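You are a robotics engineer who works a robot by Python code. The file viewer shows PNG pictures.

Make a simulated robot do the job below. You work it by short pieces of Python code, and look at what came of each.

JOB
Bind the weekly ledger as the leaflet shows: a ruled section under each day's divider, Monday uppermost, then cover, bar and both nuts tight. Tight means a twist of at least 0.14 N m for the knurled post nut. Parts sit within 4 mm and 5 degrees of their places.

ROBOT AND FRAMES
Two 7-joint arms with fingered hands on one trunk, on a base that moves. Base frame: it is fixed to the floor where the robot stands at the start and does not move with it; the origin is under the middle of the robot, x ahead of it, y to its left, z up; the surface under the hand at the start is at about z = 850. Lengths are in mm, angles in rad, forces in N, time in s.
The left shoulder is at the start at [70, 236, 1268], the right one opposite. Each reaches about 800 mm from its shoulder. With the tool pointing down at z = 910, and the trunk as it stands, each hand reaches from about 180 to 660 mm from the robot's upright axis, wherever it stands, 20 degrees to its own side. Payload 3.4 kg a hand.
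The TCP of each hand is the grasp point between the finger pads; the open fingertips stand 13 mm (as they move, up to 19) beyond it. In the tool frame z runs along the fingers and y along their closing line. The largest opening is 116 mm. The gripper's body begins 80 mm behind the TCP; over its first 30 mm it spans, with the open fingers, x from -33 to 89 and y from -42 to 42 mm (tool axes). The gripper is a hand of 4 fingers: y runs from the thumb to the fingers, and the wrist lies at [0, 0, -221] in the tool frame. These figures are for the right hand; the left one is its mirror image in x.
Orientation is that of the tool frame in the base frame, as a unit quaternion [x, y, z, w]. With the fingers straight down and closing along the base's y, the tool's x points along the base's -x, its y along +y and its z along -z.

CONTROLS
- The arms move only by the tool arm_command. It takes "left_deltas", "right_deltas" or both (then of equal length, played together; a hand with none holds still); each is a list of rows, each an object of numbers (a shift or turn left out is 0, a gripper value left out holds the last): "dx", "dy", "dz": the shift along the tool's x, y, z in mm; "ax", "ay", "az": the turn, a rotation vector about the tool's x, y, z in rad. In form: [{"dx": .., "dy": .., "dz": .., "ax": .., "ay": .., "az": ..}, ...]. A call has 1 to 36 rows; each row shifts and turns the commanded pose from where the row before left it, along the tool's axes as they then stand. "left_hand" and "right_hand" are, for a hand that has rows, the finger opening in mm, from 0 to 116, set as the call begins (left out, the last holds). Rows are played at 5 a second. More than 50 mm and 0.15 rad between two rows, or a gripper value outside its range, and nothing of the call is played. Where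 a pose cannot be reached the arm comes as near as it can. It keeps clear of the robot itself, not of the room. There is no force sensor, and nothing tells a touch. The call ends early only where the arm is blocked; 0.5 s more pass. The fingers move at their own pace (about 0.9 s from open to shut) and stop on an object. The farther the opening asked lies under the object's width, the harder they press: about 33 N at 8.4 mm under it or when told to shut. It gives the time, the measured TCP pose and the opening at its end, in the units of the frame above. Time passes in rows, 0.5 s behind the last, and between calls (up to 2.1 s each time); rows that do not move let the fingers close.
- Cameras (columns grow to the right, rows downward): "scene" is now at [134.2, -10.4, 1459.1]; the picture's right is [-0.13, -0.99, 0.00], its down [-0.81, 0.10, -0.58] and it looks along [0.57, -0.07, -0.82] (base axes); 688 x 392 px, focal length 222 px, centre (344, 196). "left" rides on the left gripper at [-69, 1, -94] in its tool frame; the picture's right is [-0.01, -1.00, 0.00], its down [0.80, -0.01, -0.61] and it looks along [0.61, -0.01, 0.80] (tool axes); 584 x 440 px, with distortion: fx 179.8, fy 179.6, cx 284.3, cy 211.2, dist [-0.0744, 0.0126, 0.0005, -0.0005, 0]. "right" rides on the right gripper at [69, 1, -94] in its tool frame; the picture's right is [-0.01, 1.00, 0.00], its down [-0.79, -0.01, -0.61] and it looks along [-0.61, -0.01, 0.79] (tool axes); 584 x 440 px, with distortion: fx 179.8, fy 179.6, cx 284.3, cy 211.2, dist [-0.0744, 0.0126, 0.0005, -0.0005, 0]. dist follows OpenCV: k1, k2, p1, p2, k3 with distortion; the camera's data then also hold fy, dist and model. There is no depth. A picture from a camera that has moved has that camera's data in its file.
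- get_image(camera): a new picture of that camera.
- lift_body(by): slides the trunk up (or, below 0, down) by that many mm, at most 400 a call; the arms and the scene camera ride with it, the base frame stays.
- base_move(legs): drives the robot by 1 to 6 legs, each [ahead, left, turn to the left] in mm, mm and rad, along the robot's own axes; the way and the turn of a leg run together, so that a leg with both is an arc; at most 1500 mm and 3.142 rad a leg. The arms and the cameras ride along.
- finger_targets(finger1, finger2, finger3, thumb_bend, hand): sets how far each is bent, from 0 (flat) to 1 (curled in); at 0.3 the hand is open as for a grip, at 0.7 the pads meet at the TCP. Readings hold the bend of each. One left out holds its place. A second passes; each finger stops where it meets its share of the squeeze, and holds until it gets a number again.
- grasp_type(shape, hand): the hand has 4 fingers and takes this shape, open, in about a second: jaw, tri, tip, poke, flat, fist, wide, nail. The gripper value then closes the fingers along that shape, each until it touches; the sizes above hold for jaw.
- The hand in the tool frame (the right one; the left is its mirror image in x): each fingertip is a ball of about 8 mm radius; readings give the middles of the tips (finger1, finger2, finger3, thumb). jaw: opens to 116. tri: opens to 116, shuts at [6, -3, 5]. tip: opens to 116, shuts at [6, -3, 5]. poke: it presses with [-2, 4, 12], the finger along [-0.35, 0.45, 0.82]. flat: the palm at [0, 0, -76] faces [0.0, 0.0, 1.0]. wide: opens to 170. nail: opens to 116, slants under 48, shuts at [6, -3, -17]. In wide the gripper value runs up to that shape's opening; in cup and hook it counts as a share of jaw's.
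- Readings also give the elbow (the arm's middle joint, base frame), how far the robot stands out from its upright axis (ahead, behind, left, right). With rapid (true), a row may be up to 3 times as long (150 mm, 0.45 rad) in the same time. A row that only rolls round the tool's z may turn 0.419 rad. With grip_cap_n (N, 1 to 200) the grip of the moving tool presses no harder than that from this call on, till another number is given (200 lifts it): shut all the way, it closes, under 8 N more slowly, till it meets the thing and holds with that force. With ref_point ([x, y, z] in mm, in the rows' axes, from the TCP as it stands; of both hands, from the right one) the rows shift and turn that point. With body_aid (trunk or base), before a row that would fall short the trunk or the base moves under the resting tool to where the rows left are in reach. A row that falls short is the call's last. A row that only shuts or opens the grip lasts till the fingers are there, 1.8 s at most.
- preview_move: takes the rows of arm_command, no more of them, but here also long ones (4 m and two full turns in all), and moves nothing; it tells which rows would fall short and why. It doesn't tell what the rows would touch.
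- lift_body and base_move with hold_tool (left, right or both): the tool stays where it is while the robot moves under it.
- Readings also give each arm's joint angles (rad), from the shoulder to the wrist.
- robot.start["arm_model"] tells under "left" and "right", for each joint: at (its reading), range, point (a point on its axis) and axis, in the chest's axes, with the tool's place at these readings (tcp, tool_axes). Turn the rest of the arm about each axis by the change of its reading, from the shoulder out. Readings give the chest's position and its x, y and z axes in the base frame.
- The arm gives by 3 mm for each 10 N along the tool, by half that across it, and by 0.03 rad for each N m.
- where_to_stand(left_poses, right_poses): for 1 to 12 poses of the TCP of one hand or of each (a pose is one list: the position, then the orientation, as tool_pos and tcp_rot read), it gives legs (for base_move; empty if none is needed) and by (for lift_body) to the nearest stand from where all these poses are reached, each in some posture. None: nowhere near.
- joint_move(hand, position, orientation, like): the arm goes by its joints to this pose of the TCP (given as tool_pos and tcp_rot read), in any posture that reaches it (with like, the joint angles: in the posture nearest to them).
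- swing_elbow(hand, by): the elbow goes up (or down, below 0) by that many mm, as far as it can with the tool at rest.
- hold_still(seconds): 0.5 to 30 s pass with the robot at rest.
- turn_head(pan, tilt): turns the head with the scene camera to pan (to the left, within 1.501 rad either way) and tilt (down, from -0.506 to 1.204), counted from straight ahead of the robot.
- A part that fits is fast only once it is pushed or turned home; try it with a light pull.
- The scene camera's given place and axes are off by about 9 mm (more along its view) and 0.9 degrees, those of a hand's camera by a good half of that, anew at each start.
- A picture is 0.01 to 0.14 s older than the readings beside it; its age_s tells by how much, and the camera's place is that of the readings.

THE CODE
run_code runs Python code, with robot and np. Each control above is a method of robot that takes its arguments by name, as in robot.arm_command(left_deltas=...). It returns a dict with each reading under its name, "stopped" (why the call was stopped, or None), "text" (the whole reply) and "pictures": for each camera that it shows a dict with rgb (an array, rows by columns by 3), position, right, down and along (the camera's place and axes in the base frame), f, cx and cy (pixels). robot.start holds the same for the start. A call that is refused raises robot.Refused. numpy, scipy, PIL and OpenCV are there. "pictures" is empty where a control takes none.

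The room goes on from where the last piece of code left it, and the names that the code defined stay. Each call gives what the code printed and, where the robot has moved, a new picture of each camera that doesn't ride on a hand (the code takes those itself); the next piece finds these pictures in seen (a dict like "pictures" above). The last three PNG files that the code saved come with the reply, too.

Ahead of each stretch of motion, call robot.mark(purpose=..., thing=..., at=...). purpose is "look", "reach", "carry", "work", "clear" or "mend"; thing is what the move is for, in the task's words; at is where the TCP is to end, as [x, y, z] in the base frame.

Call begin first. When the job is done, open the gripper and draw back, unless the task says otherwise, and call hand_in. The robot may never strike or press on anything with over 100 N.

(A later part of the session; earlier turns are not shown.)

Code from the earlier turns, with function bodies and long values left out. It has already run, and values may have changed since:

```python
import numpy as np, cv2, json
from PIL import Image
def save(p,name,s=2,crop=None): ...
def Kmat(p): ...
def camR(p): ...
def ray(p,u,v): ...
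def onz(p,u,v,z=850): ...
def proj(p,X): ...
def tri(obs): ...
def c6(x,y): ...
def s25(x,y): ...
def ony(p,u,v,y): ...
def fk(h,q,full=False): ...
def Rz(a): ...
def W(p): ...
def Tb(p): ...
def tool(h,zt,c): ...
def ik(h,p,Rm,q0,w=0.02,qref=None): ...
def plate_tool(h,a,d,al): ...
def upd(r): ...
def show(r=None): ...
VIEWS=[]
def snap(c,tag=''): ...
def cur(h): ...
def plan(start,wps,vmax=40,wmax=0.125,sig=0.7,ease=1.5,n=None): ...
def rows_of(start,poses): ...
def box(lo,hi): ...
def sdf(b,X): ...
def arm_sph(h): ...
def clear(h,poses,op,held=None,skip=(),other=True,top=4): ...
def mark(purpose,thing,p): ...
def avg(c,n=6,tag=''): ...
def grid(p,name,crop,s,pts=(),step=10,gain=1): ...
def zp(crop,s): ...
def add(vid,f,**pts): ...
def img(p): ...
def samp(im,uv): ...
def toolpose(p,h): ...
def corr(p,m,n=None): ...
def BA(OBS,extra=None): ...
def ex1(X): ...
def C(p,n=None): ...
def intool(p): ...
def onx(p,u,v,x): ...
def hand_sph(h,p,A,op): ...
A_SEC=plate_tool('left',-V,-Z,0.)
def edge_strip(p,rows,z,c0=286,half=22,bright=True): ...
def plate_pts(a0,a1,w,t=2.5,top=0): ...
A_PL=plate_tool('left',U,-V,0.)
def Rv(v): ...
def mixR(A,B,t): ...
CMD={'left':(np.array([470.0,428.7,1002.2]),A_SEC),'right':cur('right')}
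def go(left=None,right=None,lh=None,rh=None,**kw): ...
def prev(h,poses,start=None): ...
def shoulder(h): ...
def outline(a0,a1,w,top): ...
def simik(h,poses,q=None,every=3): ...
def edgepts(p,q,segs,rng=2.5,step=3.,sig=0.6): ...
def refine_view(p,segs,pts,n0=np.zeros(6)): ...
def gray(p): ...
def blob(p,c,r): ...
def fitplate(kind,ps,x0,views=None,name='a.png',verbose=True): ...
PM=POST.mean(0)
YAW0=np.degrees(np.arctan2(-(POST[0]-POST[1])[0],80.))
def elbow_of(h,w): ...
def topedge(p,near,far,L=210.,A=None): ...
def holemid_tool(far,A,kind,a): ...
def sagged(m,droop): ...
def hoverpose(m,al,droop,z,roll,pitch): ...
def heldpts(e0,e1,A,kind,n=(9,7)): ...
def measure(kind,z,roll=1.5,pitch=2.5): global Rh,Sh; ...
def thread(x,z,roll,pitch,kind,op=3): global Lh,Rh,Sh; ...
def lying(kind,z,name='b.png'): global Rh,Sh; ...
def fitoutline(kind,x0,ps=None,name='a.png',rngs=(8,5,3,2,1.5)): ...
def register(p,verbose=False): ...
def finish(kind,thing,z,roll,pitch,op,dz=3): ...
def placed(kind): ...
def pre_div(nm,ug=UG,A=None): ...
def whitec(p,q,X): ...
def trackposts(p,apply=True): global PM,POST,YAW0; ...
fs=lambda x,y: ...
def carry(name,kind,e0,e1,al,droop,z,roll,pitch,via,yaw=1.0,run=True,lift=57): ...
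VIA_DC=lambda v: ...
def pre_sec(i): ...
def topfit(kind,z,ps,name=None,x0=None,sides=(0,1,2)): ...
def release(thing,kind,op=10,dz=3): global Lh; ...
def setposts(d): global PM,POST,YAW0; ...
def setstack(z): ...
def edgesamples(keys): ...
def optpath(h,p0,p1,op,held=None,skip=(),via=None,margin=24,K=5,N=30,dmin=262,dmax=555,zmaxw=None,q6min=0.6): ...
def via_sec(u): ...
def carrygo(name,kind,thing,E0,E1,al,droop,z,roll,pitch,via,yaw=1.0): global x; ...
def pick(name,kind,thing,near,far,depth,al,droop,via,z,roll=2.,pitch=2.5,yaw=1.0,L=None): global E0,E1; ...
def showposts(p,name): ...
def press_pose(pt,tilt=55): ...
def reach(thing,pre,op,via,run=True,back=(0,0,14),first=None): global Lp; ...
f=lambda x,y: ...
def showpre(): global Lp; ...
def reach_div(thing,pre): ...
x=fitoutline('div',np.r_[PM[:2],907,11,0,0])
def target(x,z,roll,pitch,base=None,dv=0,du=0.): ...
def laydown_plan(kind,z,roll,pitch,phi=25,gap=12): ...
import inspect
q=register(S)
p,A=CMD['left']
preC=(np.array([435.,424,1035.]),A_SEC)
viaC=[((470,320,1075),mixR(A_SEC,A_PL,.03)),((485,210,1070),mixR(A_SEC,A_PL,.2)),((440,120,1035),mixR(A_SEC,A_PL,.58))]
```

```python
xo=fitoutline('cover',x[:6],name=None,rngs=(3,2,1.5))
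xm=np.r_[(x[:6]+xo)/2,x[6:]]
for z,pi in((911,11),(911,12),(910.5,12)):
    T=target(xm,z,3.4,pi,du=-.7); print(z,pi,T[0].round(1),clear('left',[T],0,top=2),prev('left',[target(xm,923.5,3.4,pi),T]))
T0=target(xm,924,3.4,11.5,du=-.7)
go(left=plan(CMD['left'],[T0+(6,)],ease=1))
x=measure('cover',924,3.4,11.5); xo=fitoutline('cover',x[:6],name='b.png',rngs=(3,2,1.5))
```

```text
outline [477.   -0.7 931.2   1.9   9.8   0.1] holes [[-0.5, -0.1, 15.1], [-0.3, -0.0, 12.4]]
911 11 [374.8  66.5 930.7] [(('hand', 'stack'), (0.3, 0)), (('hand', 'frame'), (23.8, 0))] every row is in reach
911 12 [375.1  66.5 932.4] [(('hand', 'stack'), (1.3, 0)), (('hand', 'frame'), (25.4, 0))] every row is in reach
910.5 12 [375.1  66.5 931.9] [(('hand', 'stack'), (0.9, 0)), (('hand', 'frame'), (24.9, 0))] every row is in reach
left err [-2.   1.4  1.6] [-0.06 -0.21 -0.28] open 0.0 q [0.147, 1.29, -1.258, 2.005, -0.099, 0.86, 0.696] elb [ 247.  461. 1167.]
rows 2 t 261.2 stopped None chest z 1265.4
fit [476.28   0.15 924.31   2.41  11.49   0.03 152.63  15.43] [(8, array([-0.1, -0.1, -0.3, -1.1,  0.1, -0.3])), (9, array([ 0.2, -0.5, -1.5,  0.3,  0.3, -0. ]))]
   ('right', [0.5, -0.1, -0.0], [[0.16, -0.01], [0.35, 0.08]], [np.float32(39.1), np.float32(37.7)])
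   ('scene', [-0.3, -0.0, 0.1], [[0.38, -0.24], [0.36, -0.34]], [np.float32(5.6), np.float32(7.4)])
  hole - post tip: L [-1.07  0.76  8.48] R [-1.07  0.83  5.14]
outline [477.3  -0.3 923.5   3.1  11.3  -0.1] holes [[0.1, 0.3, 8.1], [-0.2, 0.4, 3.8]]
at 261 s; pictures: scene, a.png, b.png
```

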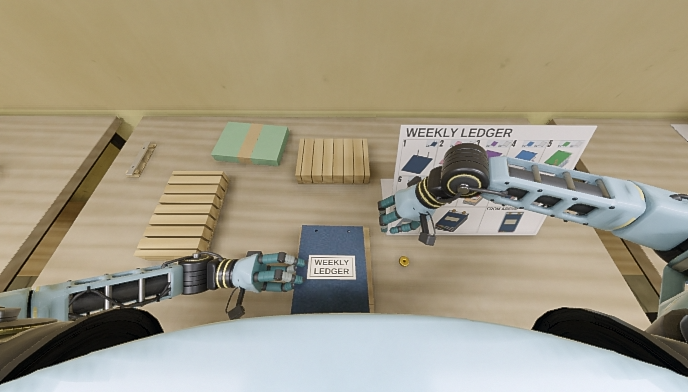

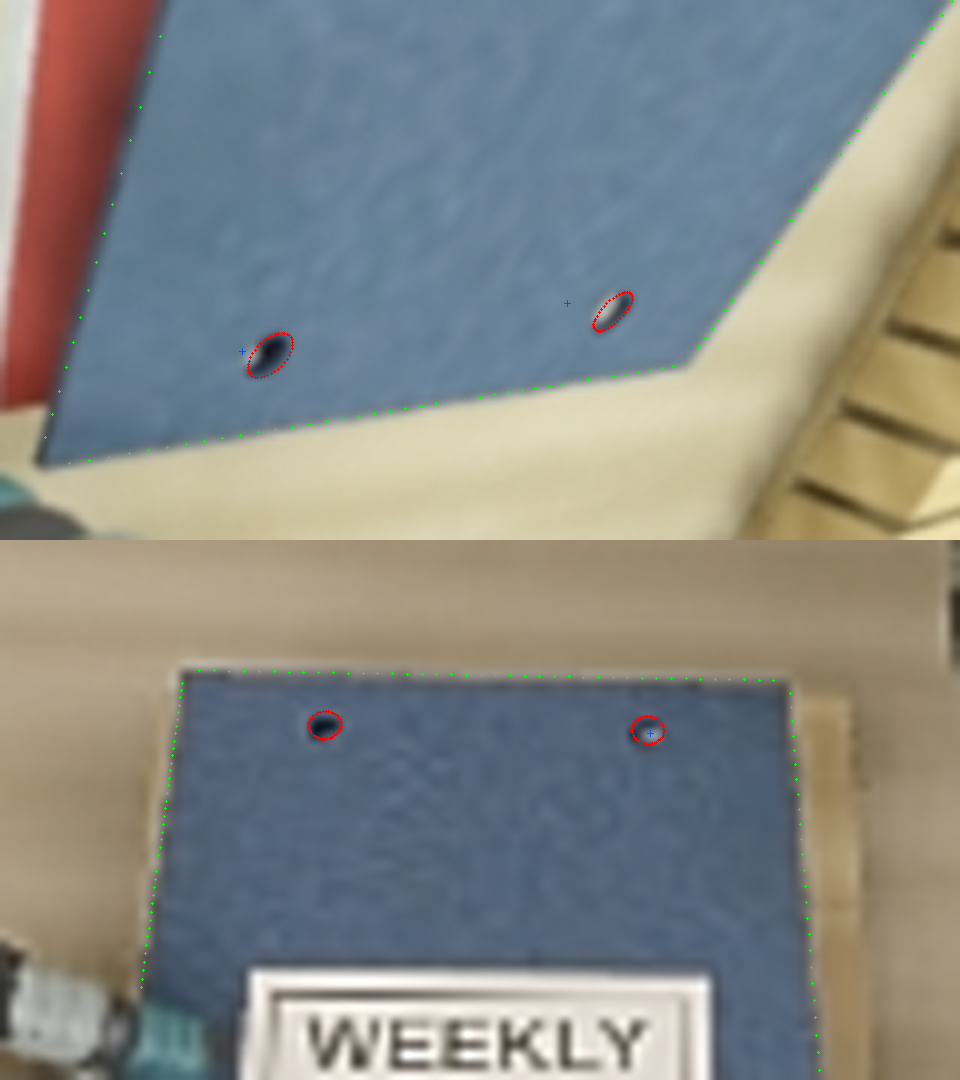

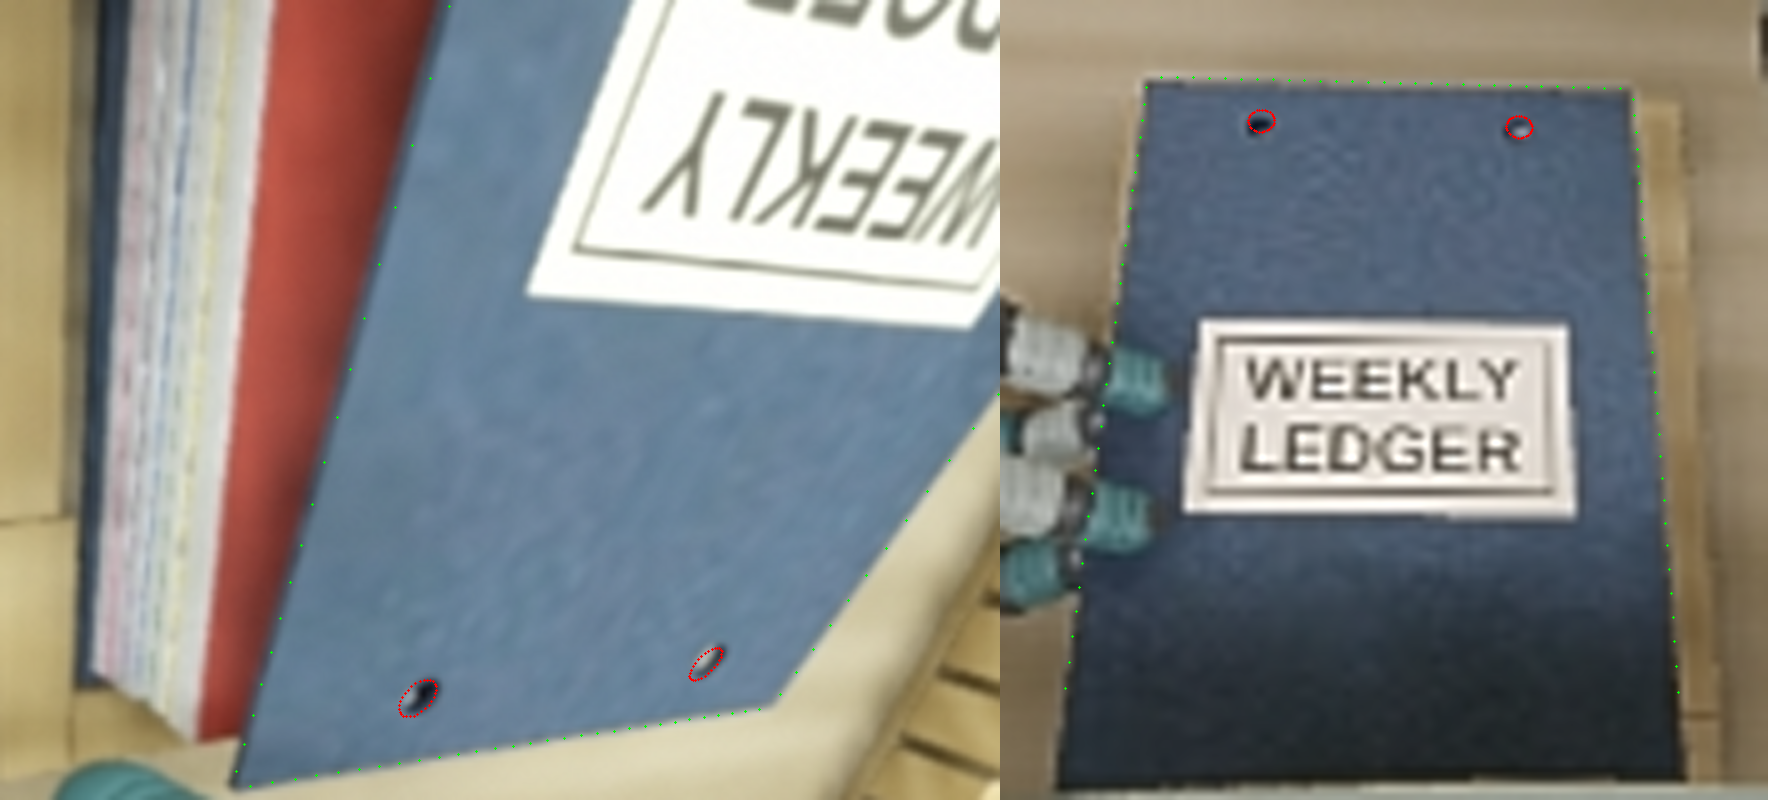

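```python
xm=np.r_[(x[:6]+xo)/2,x[6:]]
T0=target(xm,922,2.9,11.8,du=-.5); T1=target(xm,911.2,2.9,11.8,du=-.5); print(clear('left',[T1],0,top=2))
go(left=[T0]+plan(T0,[T1+(5.5,)],ease=1.2))
Sh=avg('scene',3,'on'); Rh=avg('right',3,'on')
xo=fitoutline('cover',np.r_[PM[:2],912,2.9,11.5,YAW0],name='b.png',rngs=(10,6,3,2,1.5))
```

```text
[(('hand', 'stack'), (1.4, 0)), (('hand', 'frame'), (25.8, 0))]
left err [-1.6  2.2  1.3] [-0.14 -0.06 -0.03] open 0.0 q [0.145, 1.257, -1.265, 1.958, -0.11, 0.874, 0.7] elb [ 250.  458. 1159.]
rows 5 t 262.5 stopped None chest z 1265.4
outline [477.5  -0.2 910.7   3.1  11.8   0.1] holes [[0.1, 0.4, -4.6], [0.1, 0.5, -8.9]]
at 263 s; pictures: scene, b.png
```

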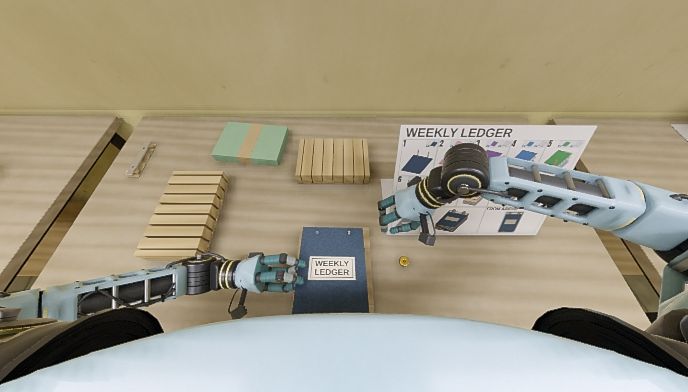

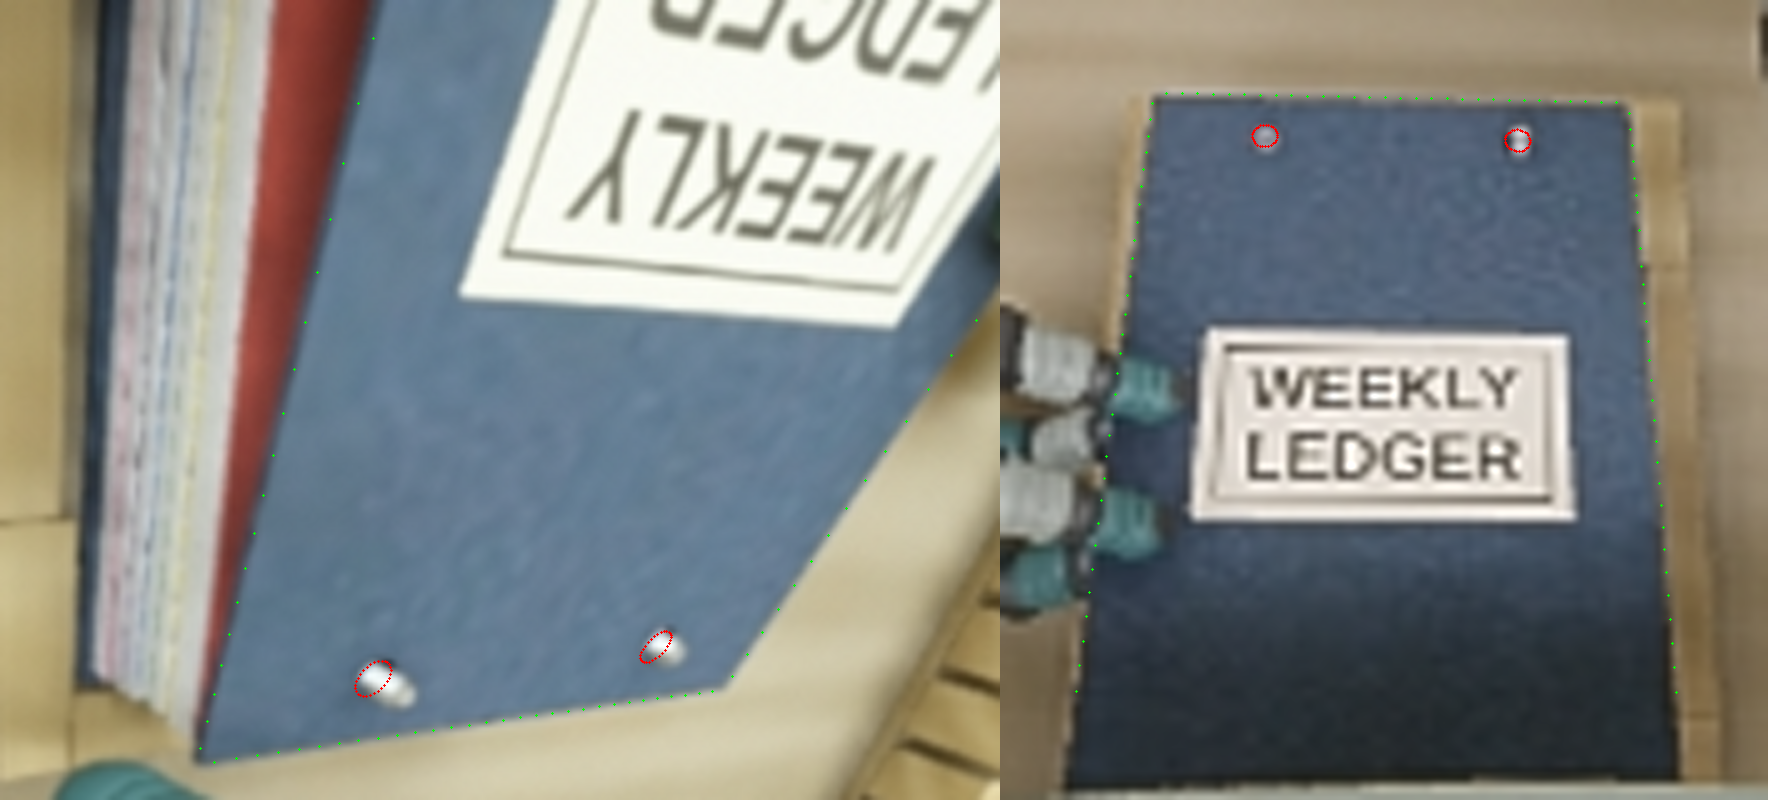

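```python
for phi,gap in((28,12),(32,11),(35,10.5),(38,10)):
    ld,xf=laydown_plan('cover',911,2.9,11.8,phi=phi,gap=gap)
    print([round(np.linalg.norm(a-221*b[:,2]-shoulder('left'))) for a,b in ld], round(np.linalg.norm(ld[-1][0]+[-45,36,3]-221*ld[-1][1][:,2]-shoulder('left'))))
```

```text
k [-104.2   63.2   -1.2] roll 6.6 holes z 909.8 pivot 24.0 TCP [373.4  65.9 918.5] [2.4, 3.0, 2.7, 2.7, 2.2, 1.6, 1.2] [(('hand', 'frame'), (26.6, 0)), (('hand', 'table'), (30.6, 0))] every row is in reach
[365, 352, 337, 322, 308, 297, 291] 277
k [-104.2   63.2   -1.2] roll 6.1 holes z 909.2 pivot 28.5 TCP [373.4  65.8 917.5] [2.6, 3.1, 3.0, 3.0, 2.1, 1.6, 1.2] [(('hand', 'frame'), (26.7, 0)), (('hand', 'table'), (30.7, 0))] every row is in reach
[364, 349, 332, 315, 298, 286, 279] 264
k [-104.2   63.2   -1.2] roll 5.8 holes z 908.8 pivot 31.75 TCP [373.4  65.8 917. ] [2.7, 3.2, 3.2, 3.1, 2.3, 1.7, 1.4] [(('hand', 'frame'), (26.9, 0)), (('hand', 'table'), (30.9, 0))] every row is in reach
[363, 346, 328, 309, 291, 278, 271] 254
k [-104.2   63.2   -1.2] roll 5.5 holes z 908.4 pivot 35.25 TCP [373.4  65.7 916.5] [2.8, 3.4, 3.5, 3.2, 2.4, 2.0, 1.3] [(('hand', 'frame'), (27.1, 0)), (('hand', 'table'), (31.0, 0))] every row is in reach
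[362, 344, 323, 303, 284, 269, 262] 244
at 263 s; pictures: scene
```

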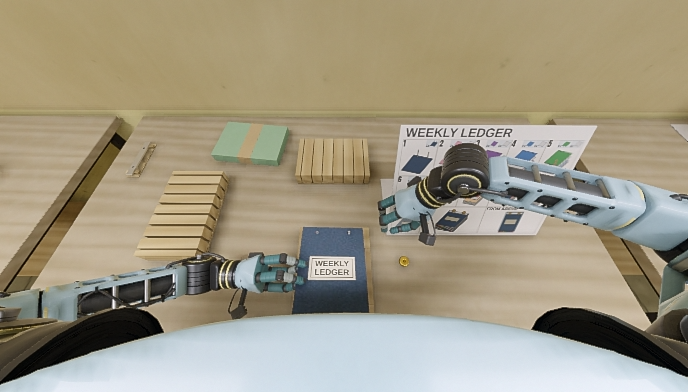

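```python
ld,xf=laydown_plan('cover',911,2.9,11.8,phi=31,gap=11.2)
mark('carry','cover',ld[-1][0]); go(left=ld)
Sh=avg('scene',3,'on'); Rh=avg('right',3,'on'); Lh=avg('left',2,'on')
xo=fitoutline('cover',xf,name='b.png',rngs=(5,3,2,1.5))
```

```text
k [-104.2   63.2   -1.2] roll 6.2 holes z 909.3 pivot 27.5 TCP [373.4  65.9 917.7] [2.5, 3.1, 2.9, 3.0, 2.1, 1.6, 1.2] [(('hand', 'frame'), (26.7, 0)), (('hand', 'table'), (30.7, 0))] every row is in reach
left err [-1.7  0.1  3.1] [ 0.08  0.15 -0.1 ] open 0.0 q [0.426, 1.445, -1.431, 2.347, -0.998, 0.349, 1.459] elb [ 254.  477. 1211.]
rows 7 t 264.5 stopped None chest z 1265.4
outline [476.8  -1.3 909.9   6.2   0.9   0.2] holes [[-0.8, -0.9, -3.3], [-0.2, -0.4, -11.9]]
at 265 s; pictures: scene, b.png
```

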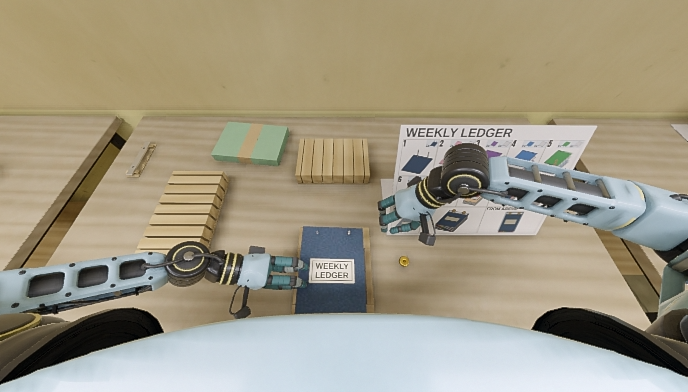

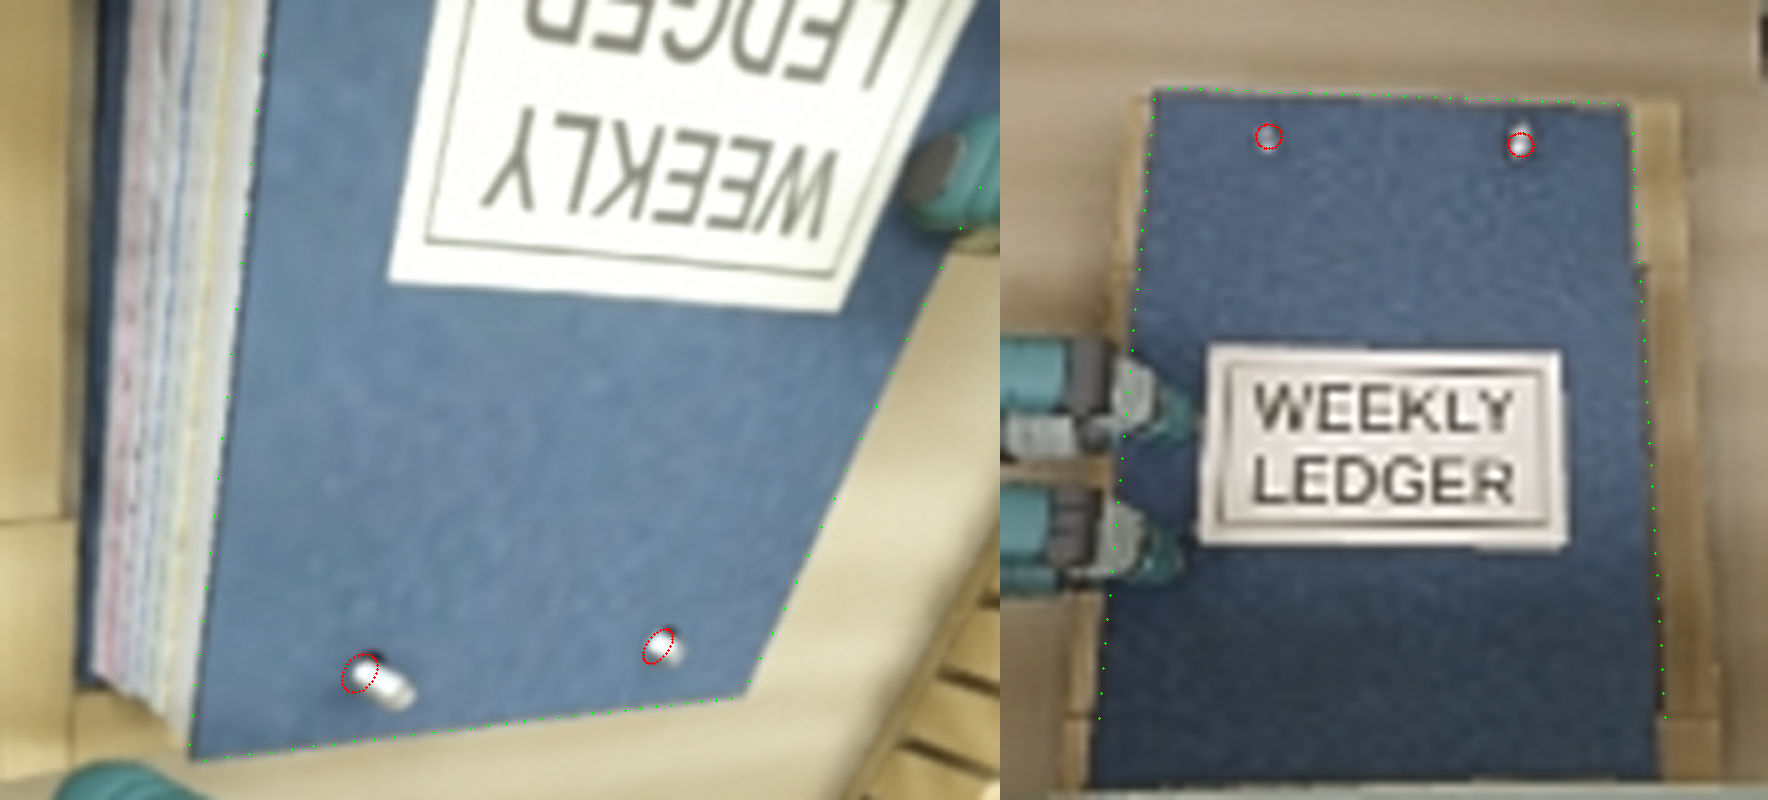

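```python
p,A=CMD['left']; print(prev('left',[(p+[-20,11,0],A),(p+[-45,36,3],A)]))
ok=release('cover','cover',op=5.5,dz=3); print(ok)
```

```text
every row is in reach
left err [-1.1  1.4  2.3] [ 0.33  0.2  -0.1 ] open 4.6 q [0.312, 1.635, -1.47, 2.405, -0.616, 0.353, 0.951] elb [ 232.  479. 1257.]
rows 4 t 265.9 stopped None chest z 1265.4
colour steps: left, far, across [127. 127.   4.]
top sheet: holes off [-0.9  1.1] yaw 0.62 centre off [-0.9  0.1] res 0.58
True
at 266 s; pictures: scene, b.png
```

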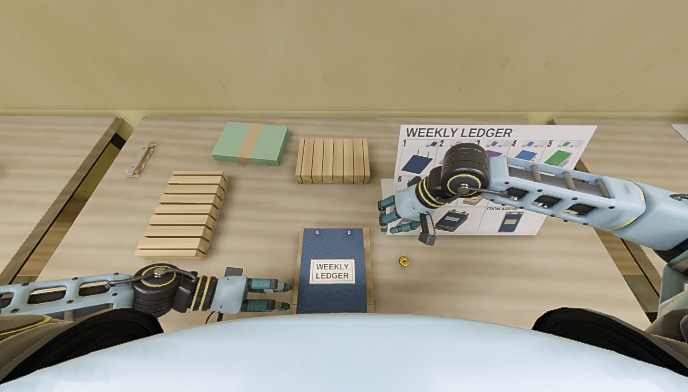

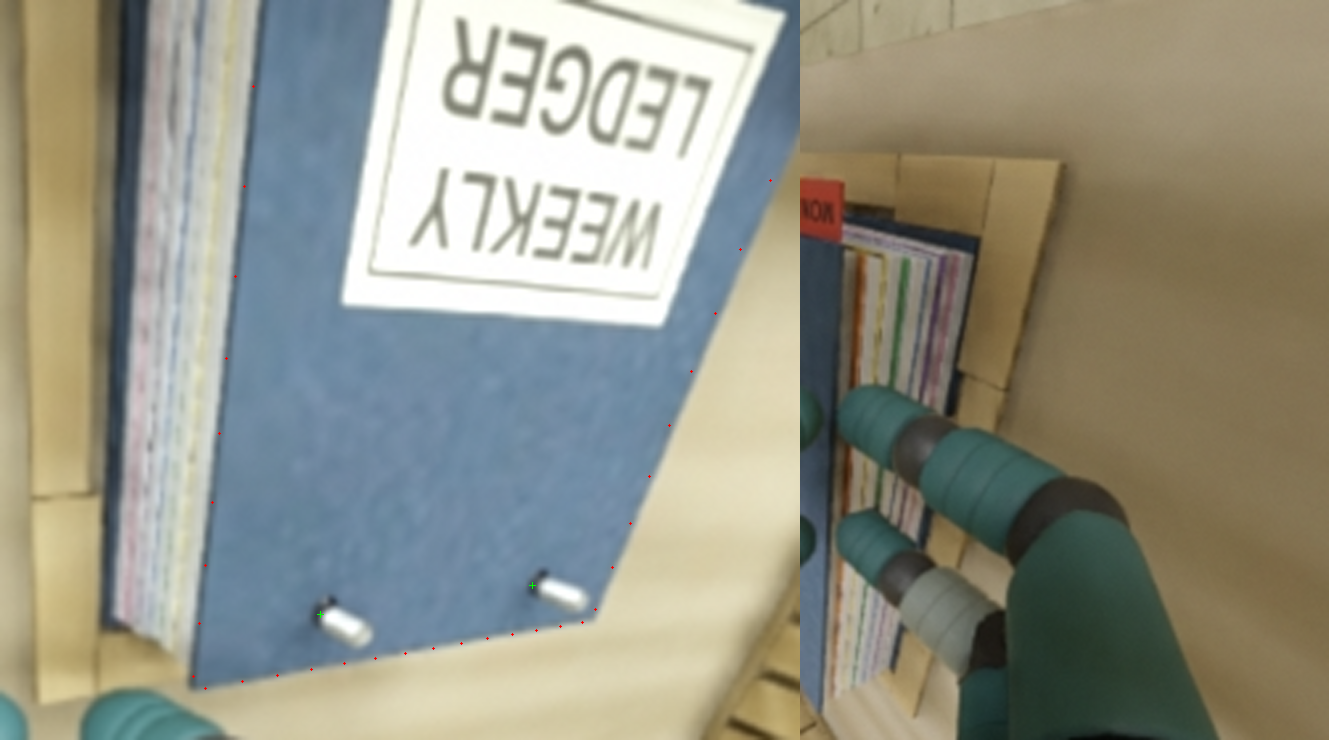

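```python
S=avg('scene',12,'bar'); q=register(S)
grid(S,'a.png',(115,132,175,187),18,step=5)
# earlier views in which the bar was seen
B0=np.array([757,640,870.]); best=[]
for i,p in enumerate(VIEWS):
    try:
        c=C(p); uv=proj(c,B0[None])[0]; o,_=ray(c,*uv); H,Wd=p['rgb'].shape[:2]
        d=np.linalg.norm(B0-o)
        if 10<uv[0]<Wd-10 and 10<uv[1]<H-10 and _@(B0-o)/np.linalg.norm(_)>0.99*d: best.append((round(d),i,p['cam'],uv.round()))
    except Exception as e: pass
print(len(VIEWS),sorted(best,key=lambda b:b[0])[:14])
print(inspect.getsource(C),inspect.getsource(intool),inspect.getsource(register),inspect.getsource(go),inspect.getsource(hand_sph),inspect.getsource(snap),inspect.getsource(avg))
```

```text
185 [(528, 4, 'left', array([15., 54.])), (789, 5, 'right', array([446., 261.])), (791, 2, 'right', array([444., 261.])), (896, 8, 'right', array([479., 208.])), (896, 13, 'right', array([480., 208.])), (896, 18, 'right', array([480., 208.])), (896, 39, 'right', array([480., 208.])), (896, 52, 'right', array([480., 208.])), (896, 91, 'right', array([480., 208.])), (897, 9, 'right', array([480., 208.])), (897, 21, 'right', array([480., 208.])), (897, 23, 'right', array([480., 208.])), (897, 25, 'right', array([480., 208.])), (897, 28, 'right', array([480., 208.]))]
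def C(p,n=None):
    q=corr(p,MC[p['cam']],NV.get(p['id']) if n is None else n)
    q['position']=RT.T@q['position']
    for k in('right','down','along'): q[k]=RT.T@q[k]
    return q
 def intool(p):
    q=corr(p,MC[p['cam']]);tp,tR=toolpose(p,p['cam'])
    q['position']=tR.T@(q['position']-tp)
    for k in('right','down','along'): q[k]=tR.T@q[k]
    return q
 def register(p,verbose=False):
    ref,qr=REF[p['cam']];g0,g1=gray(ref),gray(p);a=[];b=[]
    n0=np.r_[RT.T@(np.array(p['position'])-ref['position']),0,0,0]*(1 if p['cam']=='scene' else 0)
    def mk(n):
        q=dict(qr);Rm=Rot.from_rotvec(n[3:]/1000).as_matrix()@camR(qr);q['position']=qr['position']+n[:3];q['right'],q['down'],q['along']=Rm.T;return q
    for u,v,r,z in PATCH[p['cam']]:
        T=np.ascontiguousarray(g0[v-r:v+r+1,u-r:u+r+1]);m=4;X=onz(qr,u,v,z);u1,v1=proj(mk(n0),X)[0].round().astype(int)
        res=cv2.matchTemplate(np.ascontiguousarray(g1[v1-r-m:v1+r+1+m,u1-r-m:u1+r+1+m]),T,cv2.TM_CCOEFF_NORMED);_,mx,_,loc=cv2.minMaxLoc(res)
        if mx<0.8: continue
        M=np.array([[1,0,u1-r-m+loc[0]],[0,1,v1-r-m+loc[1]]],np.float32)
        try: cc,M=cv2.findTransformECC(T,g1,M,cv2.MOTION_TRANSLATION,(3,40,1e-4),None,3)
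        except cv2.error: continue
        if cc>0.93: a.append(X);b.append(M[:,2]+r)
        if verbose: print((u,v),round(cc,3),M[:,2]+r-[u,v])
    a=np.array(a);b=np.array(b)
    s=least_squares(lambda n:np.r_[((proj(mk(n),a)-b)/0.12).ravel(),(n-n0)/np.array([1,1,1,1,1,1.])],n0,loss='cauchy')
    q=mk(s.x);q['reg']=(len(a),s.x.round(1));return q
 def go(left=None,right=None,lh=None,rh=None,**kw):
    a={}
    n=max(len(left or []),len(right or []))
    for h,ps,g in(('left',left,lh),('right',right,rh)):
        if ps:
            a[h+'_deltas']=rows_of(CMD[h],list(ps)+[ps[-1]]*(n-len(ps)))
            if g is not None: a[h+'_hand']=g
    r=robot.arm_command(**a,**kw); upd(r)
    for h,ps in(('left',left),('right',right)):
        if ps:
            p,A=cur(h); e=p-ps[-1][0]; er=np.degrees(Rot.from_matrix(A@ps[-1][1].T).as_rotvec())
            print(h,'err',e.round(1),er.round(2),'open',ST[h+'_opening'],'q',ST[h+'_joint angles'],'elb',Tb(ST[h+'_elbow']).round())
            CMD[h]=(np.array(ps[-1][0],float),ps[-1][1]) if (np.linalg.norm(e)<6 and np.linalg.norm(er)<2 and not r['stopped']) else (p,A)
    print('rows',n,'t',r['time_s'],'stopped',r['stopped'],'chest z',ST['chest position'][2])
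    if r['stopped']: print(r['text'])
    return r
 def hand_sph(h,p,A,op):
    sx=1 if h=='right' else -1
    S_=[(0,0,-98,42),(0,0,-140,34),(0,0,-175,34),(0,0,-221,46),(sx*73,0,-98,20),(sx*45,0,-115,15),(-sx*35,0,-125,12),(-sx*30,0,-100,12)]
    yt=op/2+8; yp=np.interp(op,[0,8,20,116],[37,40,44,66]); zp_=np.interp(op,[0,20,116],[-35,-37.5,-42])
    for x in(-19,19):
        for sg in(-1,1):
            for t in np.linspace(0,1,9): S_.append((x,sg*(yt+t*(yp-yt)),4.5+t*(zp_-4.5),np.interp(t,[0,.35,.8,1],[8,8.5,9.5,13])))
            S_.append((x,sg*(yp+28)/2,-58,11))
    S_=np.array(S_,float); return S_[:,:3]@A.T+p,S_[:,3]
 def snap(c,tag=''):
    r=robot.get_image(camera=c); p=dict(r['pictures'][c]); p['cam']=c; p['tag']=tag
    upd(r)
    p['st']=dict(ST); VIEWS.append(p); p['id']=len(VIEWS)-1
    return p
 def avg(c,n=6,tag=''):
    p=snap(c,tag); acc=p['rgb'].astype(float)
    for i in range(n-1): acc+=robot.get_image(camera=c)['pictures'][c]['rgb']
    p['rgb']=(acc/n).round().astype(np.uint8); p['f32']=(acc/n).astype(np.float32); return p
at 266 s; pictures: a.png
```

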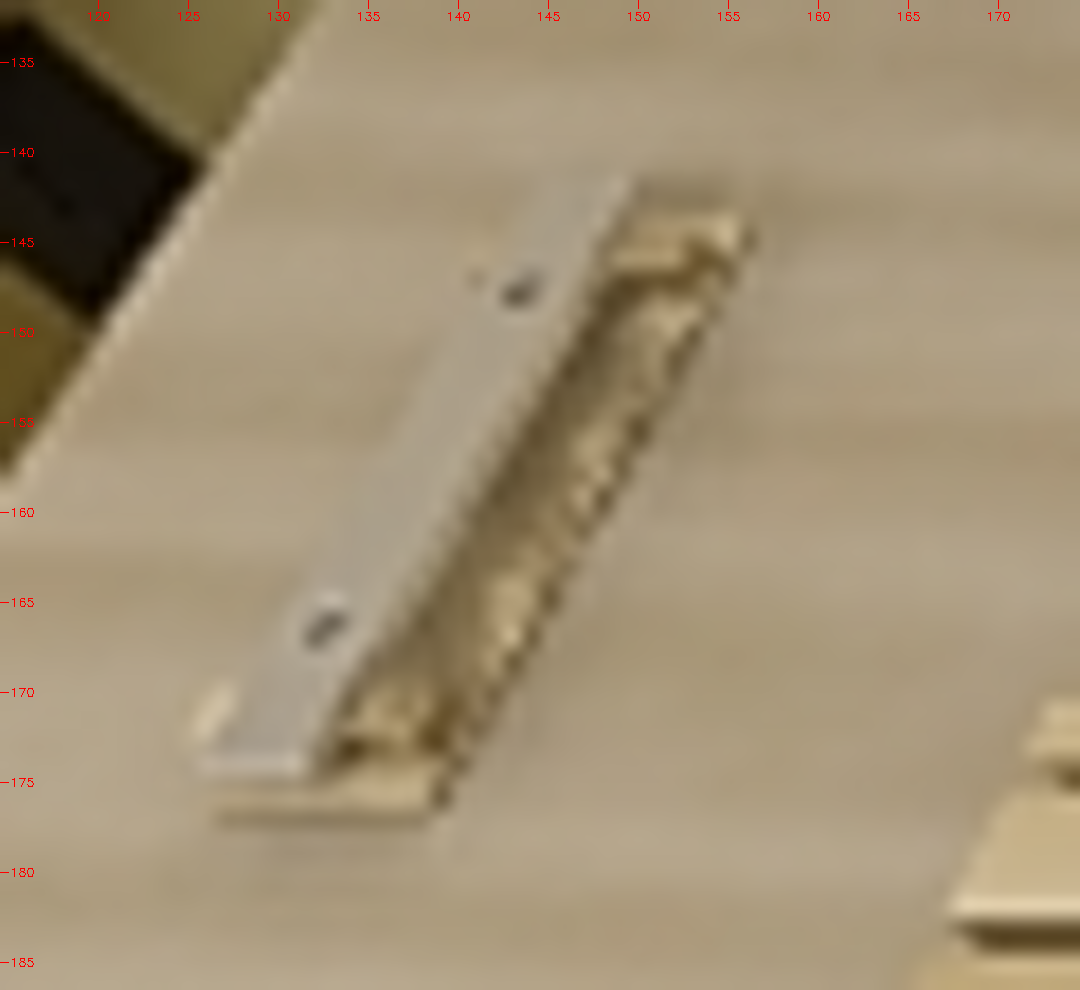

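```python
for z in (865,870,875):
    P_=[onz(q,*px,z) for px in((143.3,147.6),(132.6,166.4),(125.8,173.5),(131.8,173.5),(149.6,141.3))]
    print(z,[a.round(1).tolist() for a in P_],np.linalg.norm(P_[0]-P_[1]).round(1))
print([onz(q,*px,851).round(1) for px in((126.5,177.3),(139,177),(156.5,144.5))])
print([(i,p['cam'],p['tag']) for i,p in enumerate(VIEWS[:14])])
grid(VIEWS[4],'b.png',(0,20,80,100),10,step=10)
```

```text
865 [[797.2, 650.9, 865.0], [717.8, 650.5, 865.0], [689.9, 658.9, 865.0], [689.9, 640.1, 865.0], [825.8, 641.7, 865.0]] 79.4
870 [[792.7, 645.1, 870.0], [714.0, 644.6, 870.0], [686.4, 653.1, 870.0], [686.4, 634.4, 870.0], [821.1, 636.0, 870.0]] 78.7
875 [[788.3, 639.3, 875.0], [710.2, 638.8, 875.0], [682.8, 647.2, 875.0], [682.8, 628.7, 875.0], [816.4, 630.3, 875.0]] 78.0
[array([685. , 666.1, 851. ]), array([686.1, 626.9, 851. ]), array([824. , 627.4, 851. ])]
[(0, 'scene', 'start'), (1, 'left', 'start'), (2, 'right', 'start'), (3, 'scene', 'stand'), (4, 'left', 'stand'), (5, 'right', 'stand'), (6, 'scene', 'pre1'), (7, 'left', 'pre1'), (8, 'right', 'pre1'), (9, 'right', 'posts'), (10, 'scene', 'pre1'), (11, 'left', 'pre s1'), (12, 'scene', 'pre s1'), (13, 'right', 'pre s1')]
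at 266 s; pictures: b.png
```

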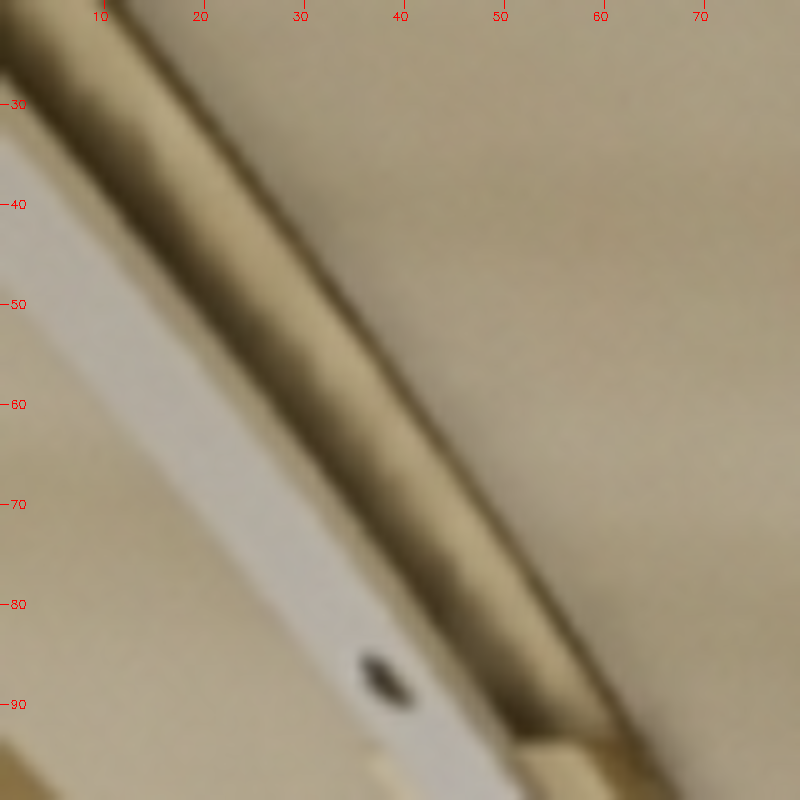

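```python
Lf=np.array([[492,-149,853],[492,-570,853],[647,-570,1112],[647,-149,1112.]])
def rect(p,s=3):
    c=C(p); Wd,H=int(421*s),int(302*s); a,b=np.meshgrid(np.linspace(0,1,Wd),np.linspace(1,0,H))
    X=Lf[0]+a[...,None]*(Lf[1]-Lf[0])+b[...,None]*(Lf[3]-Lf[0]); uv=proj(c,X.reshape(-1,3)).reshape(H,Wd,2).astype(np.float32)
    return cv2.remap(p['rgb'],uv[...,0],uv[...,1],cv2.INTER_CUBIC)
Image.fromarray(rect(VIEWS[5])).save('a.png'); Image.fromarray(rect(VIEWS[3])).save('b.png')
grid(VIEWS[113],'c.png',(90,80,230,200),7,step=10);
```

```text
at 266 s; pictures: a.png, b.png, c.png
```

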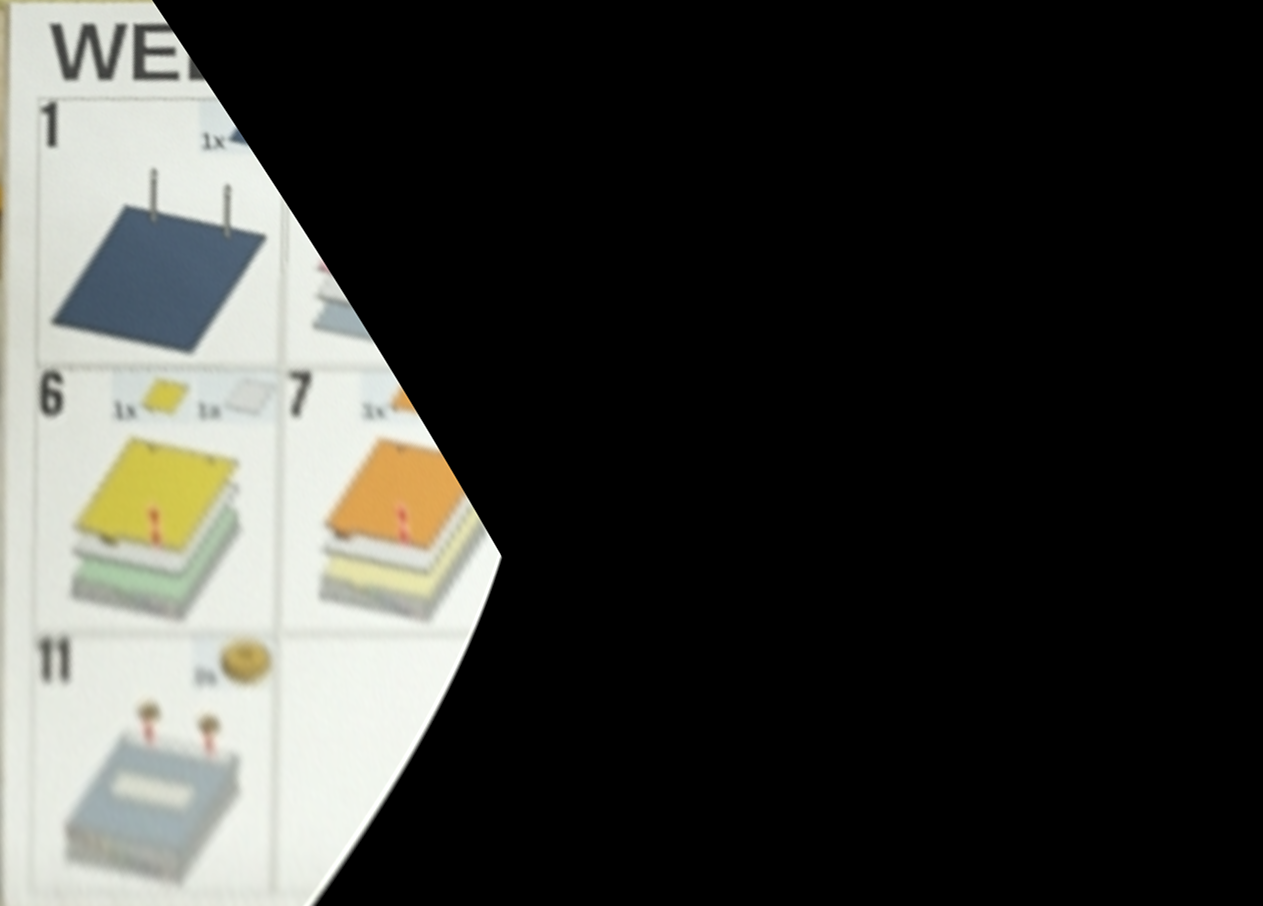

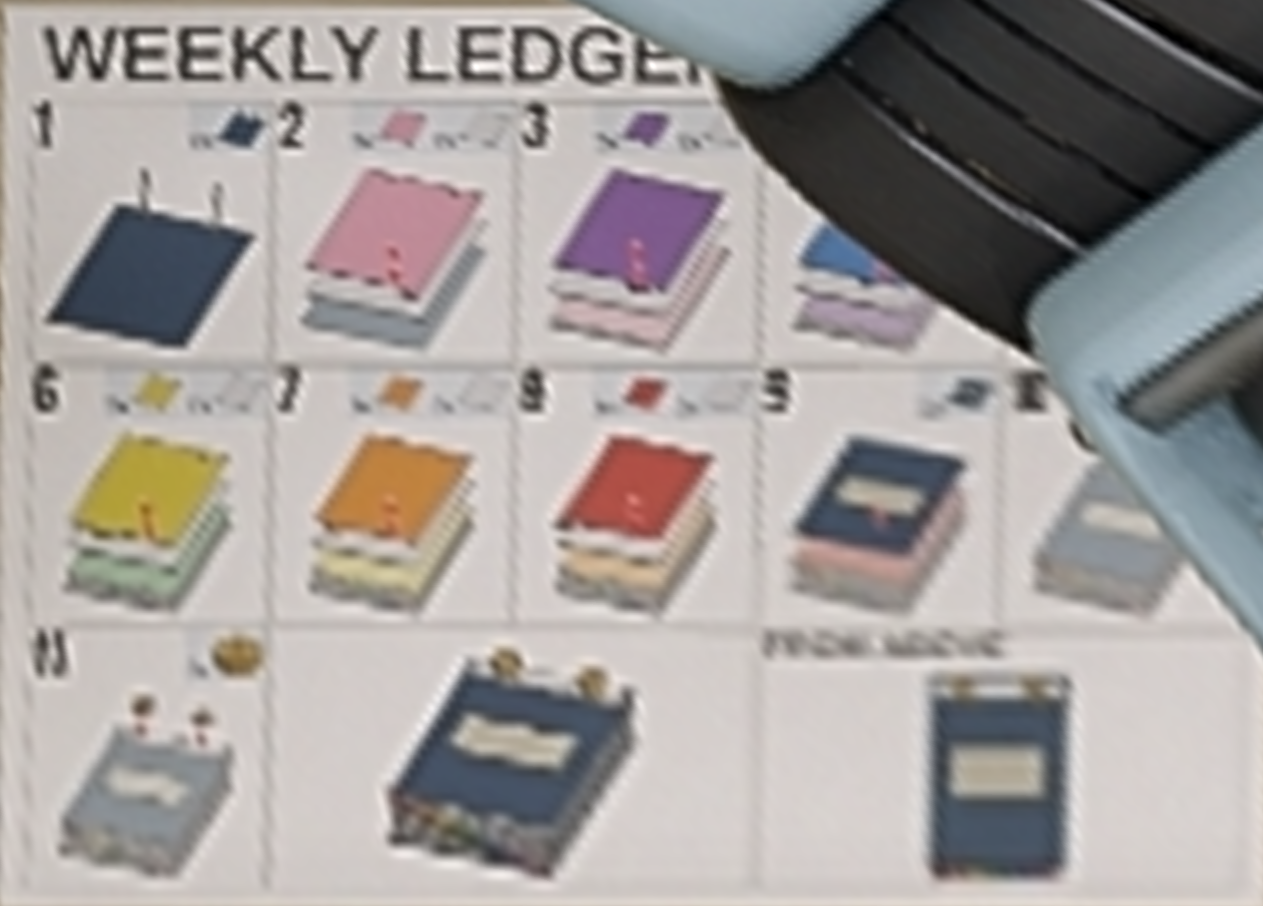

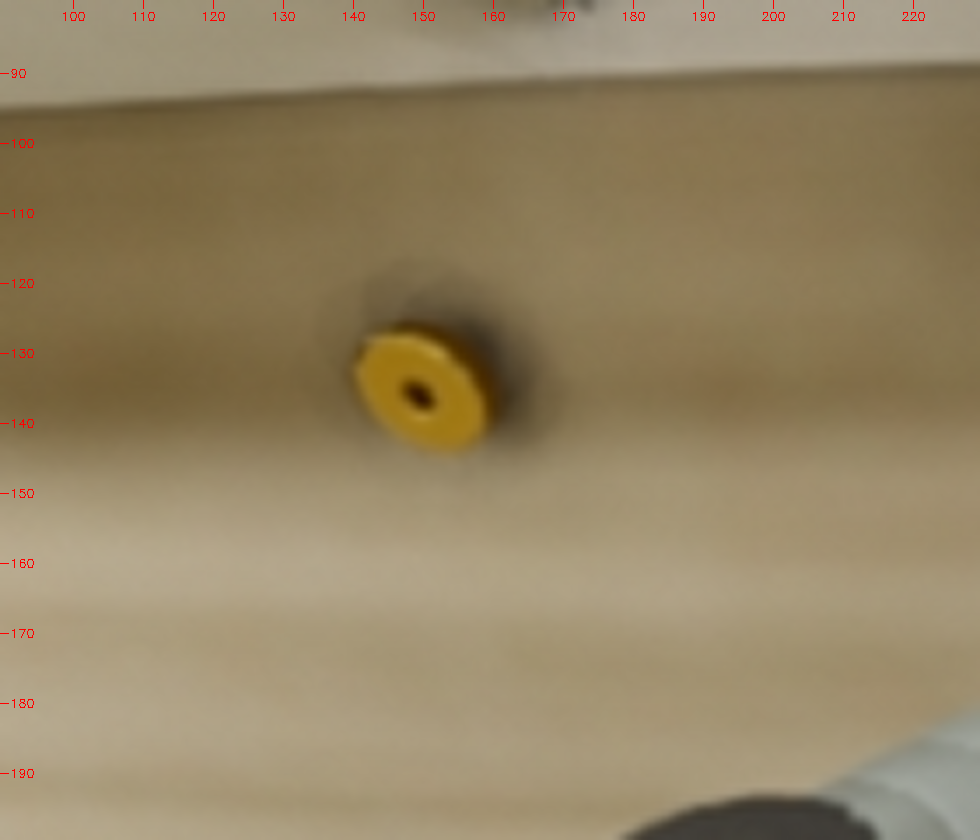

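```python
grid(VIEWS[0],'a.png',(0,0,688,392),2,step=0); 
Image.fromarray(np.hstack([VIEWS[1]['rgb'],VIEWS[2]['rgb']])).save('b.png')
Image.fromarray(np.hstack([VIEWS[4]['rgb'],VIEWS[5]['rgb'],Lh['rgb']])).save('c.png')
```

```text
at 266 s; pictures: a.png, b.png, c.png
```

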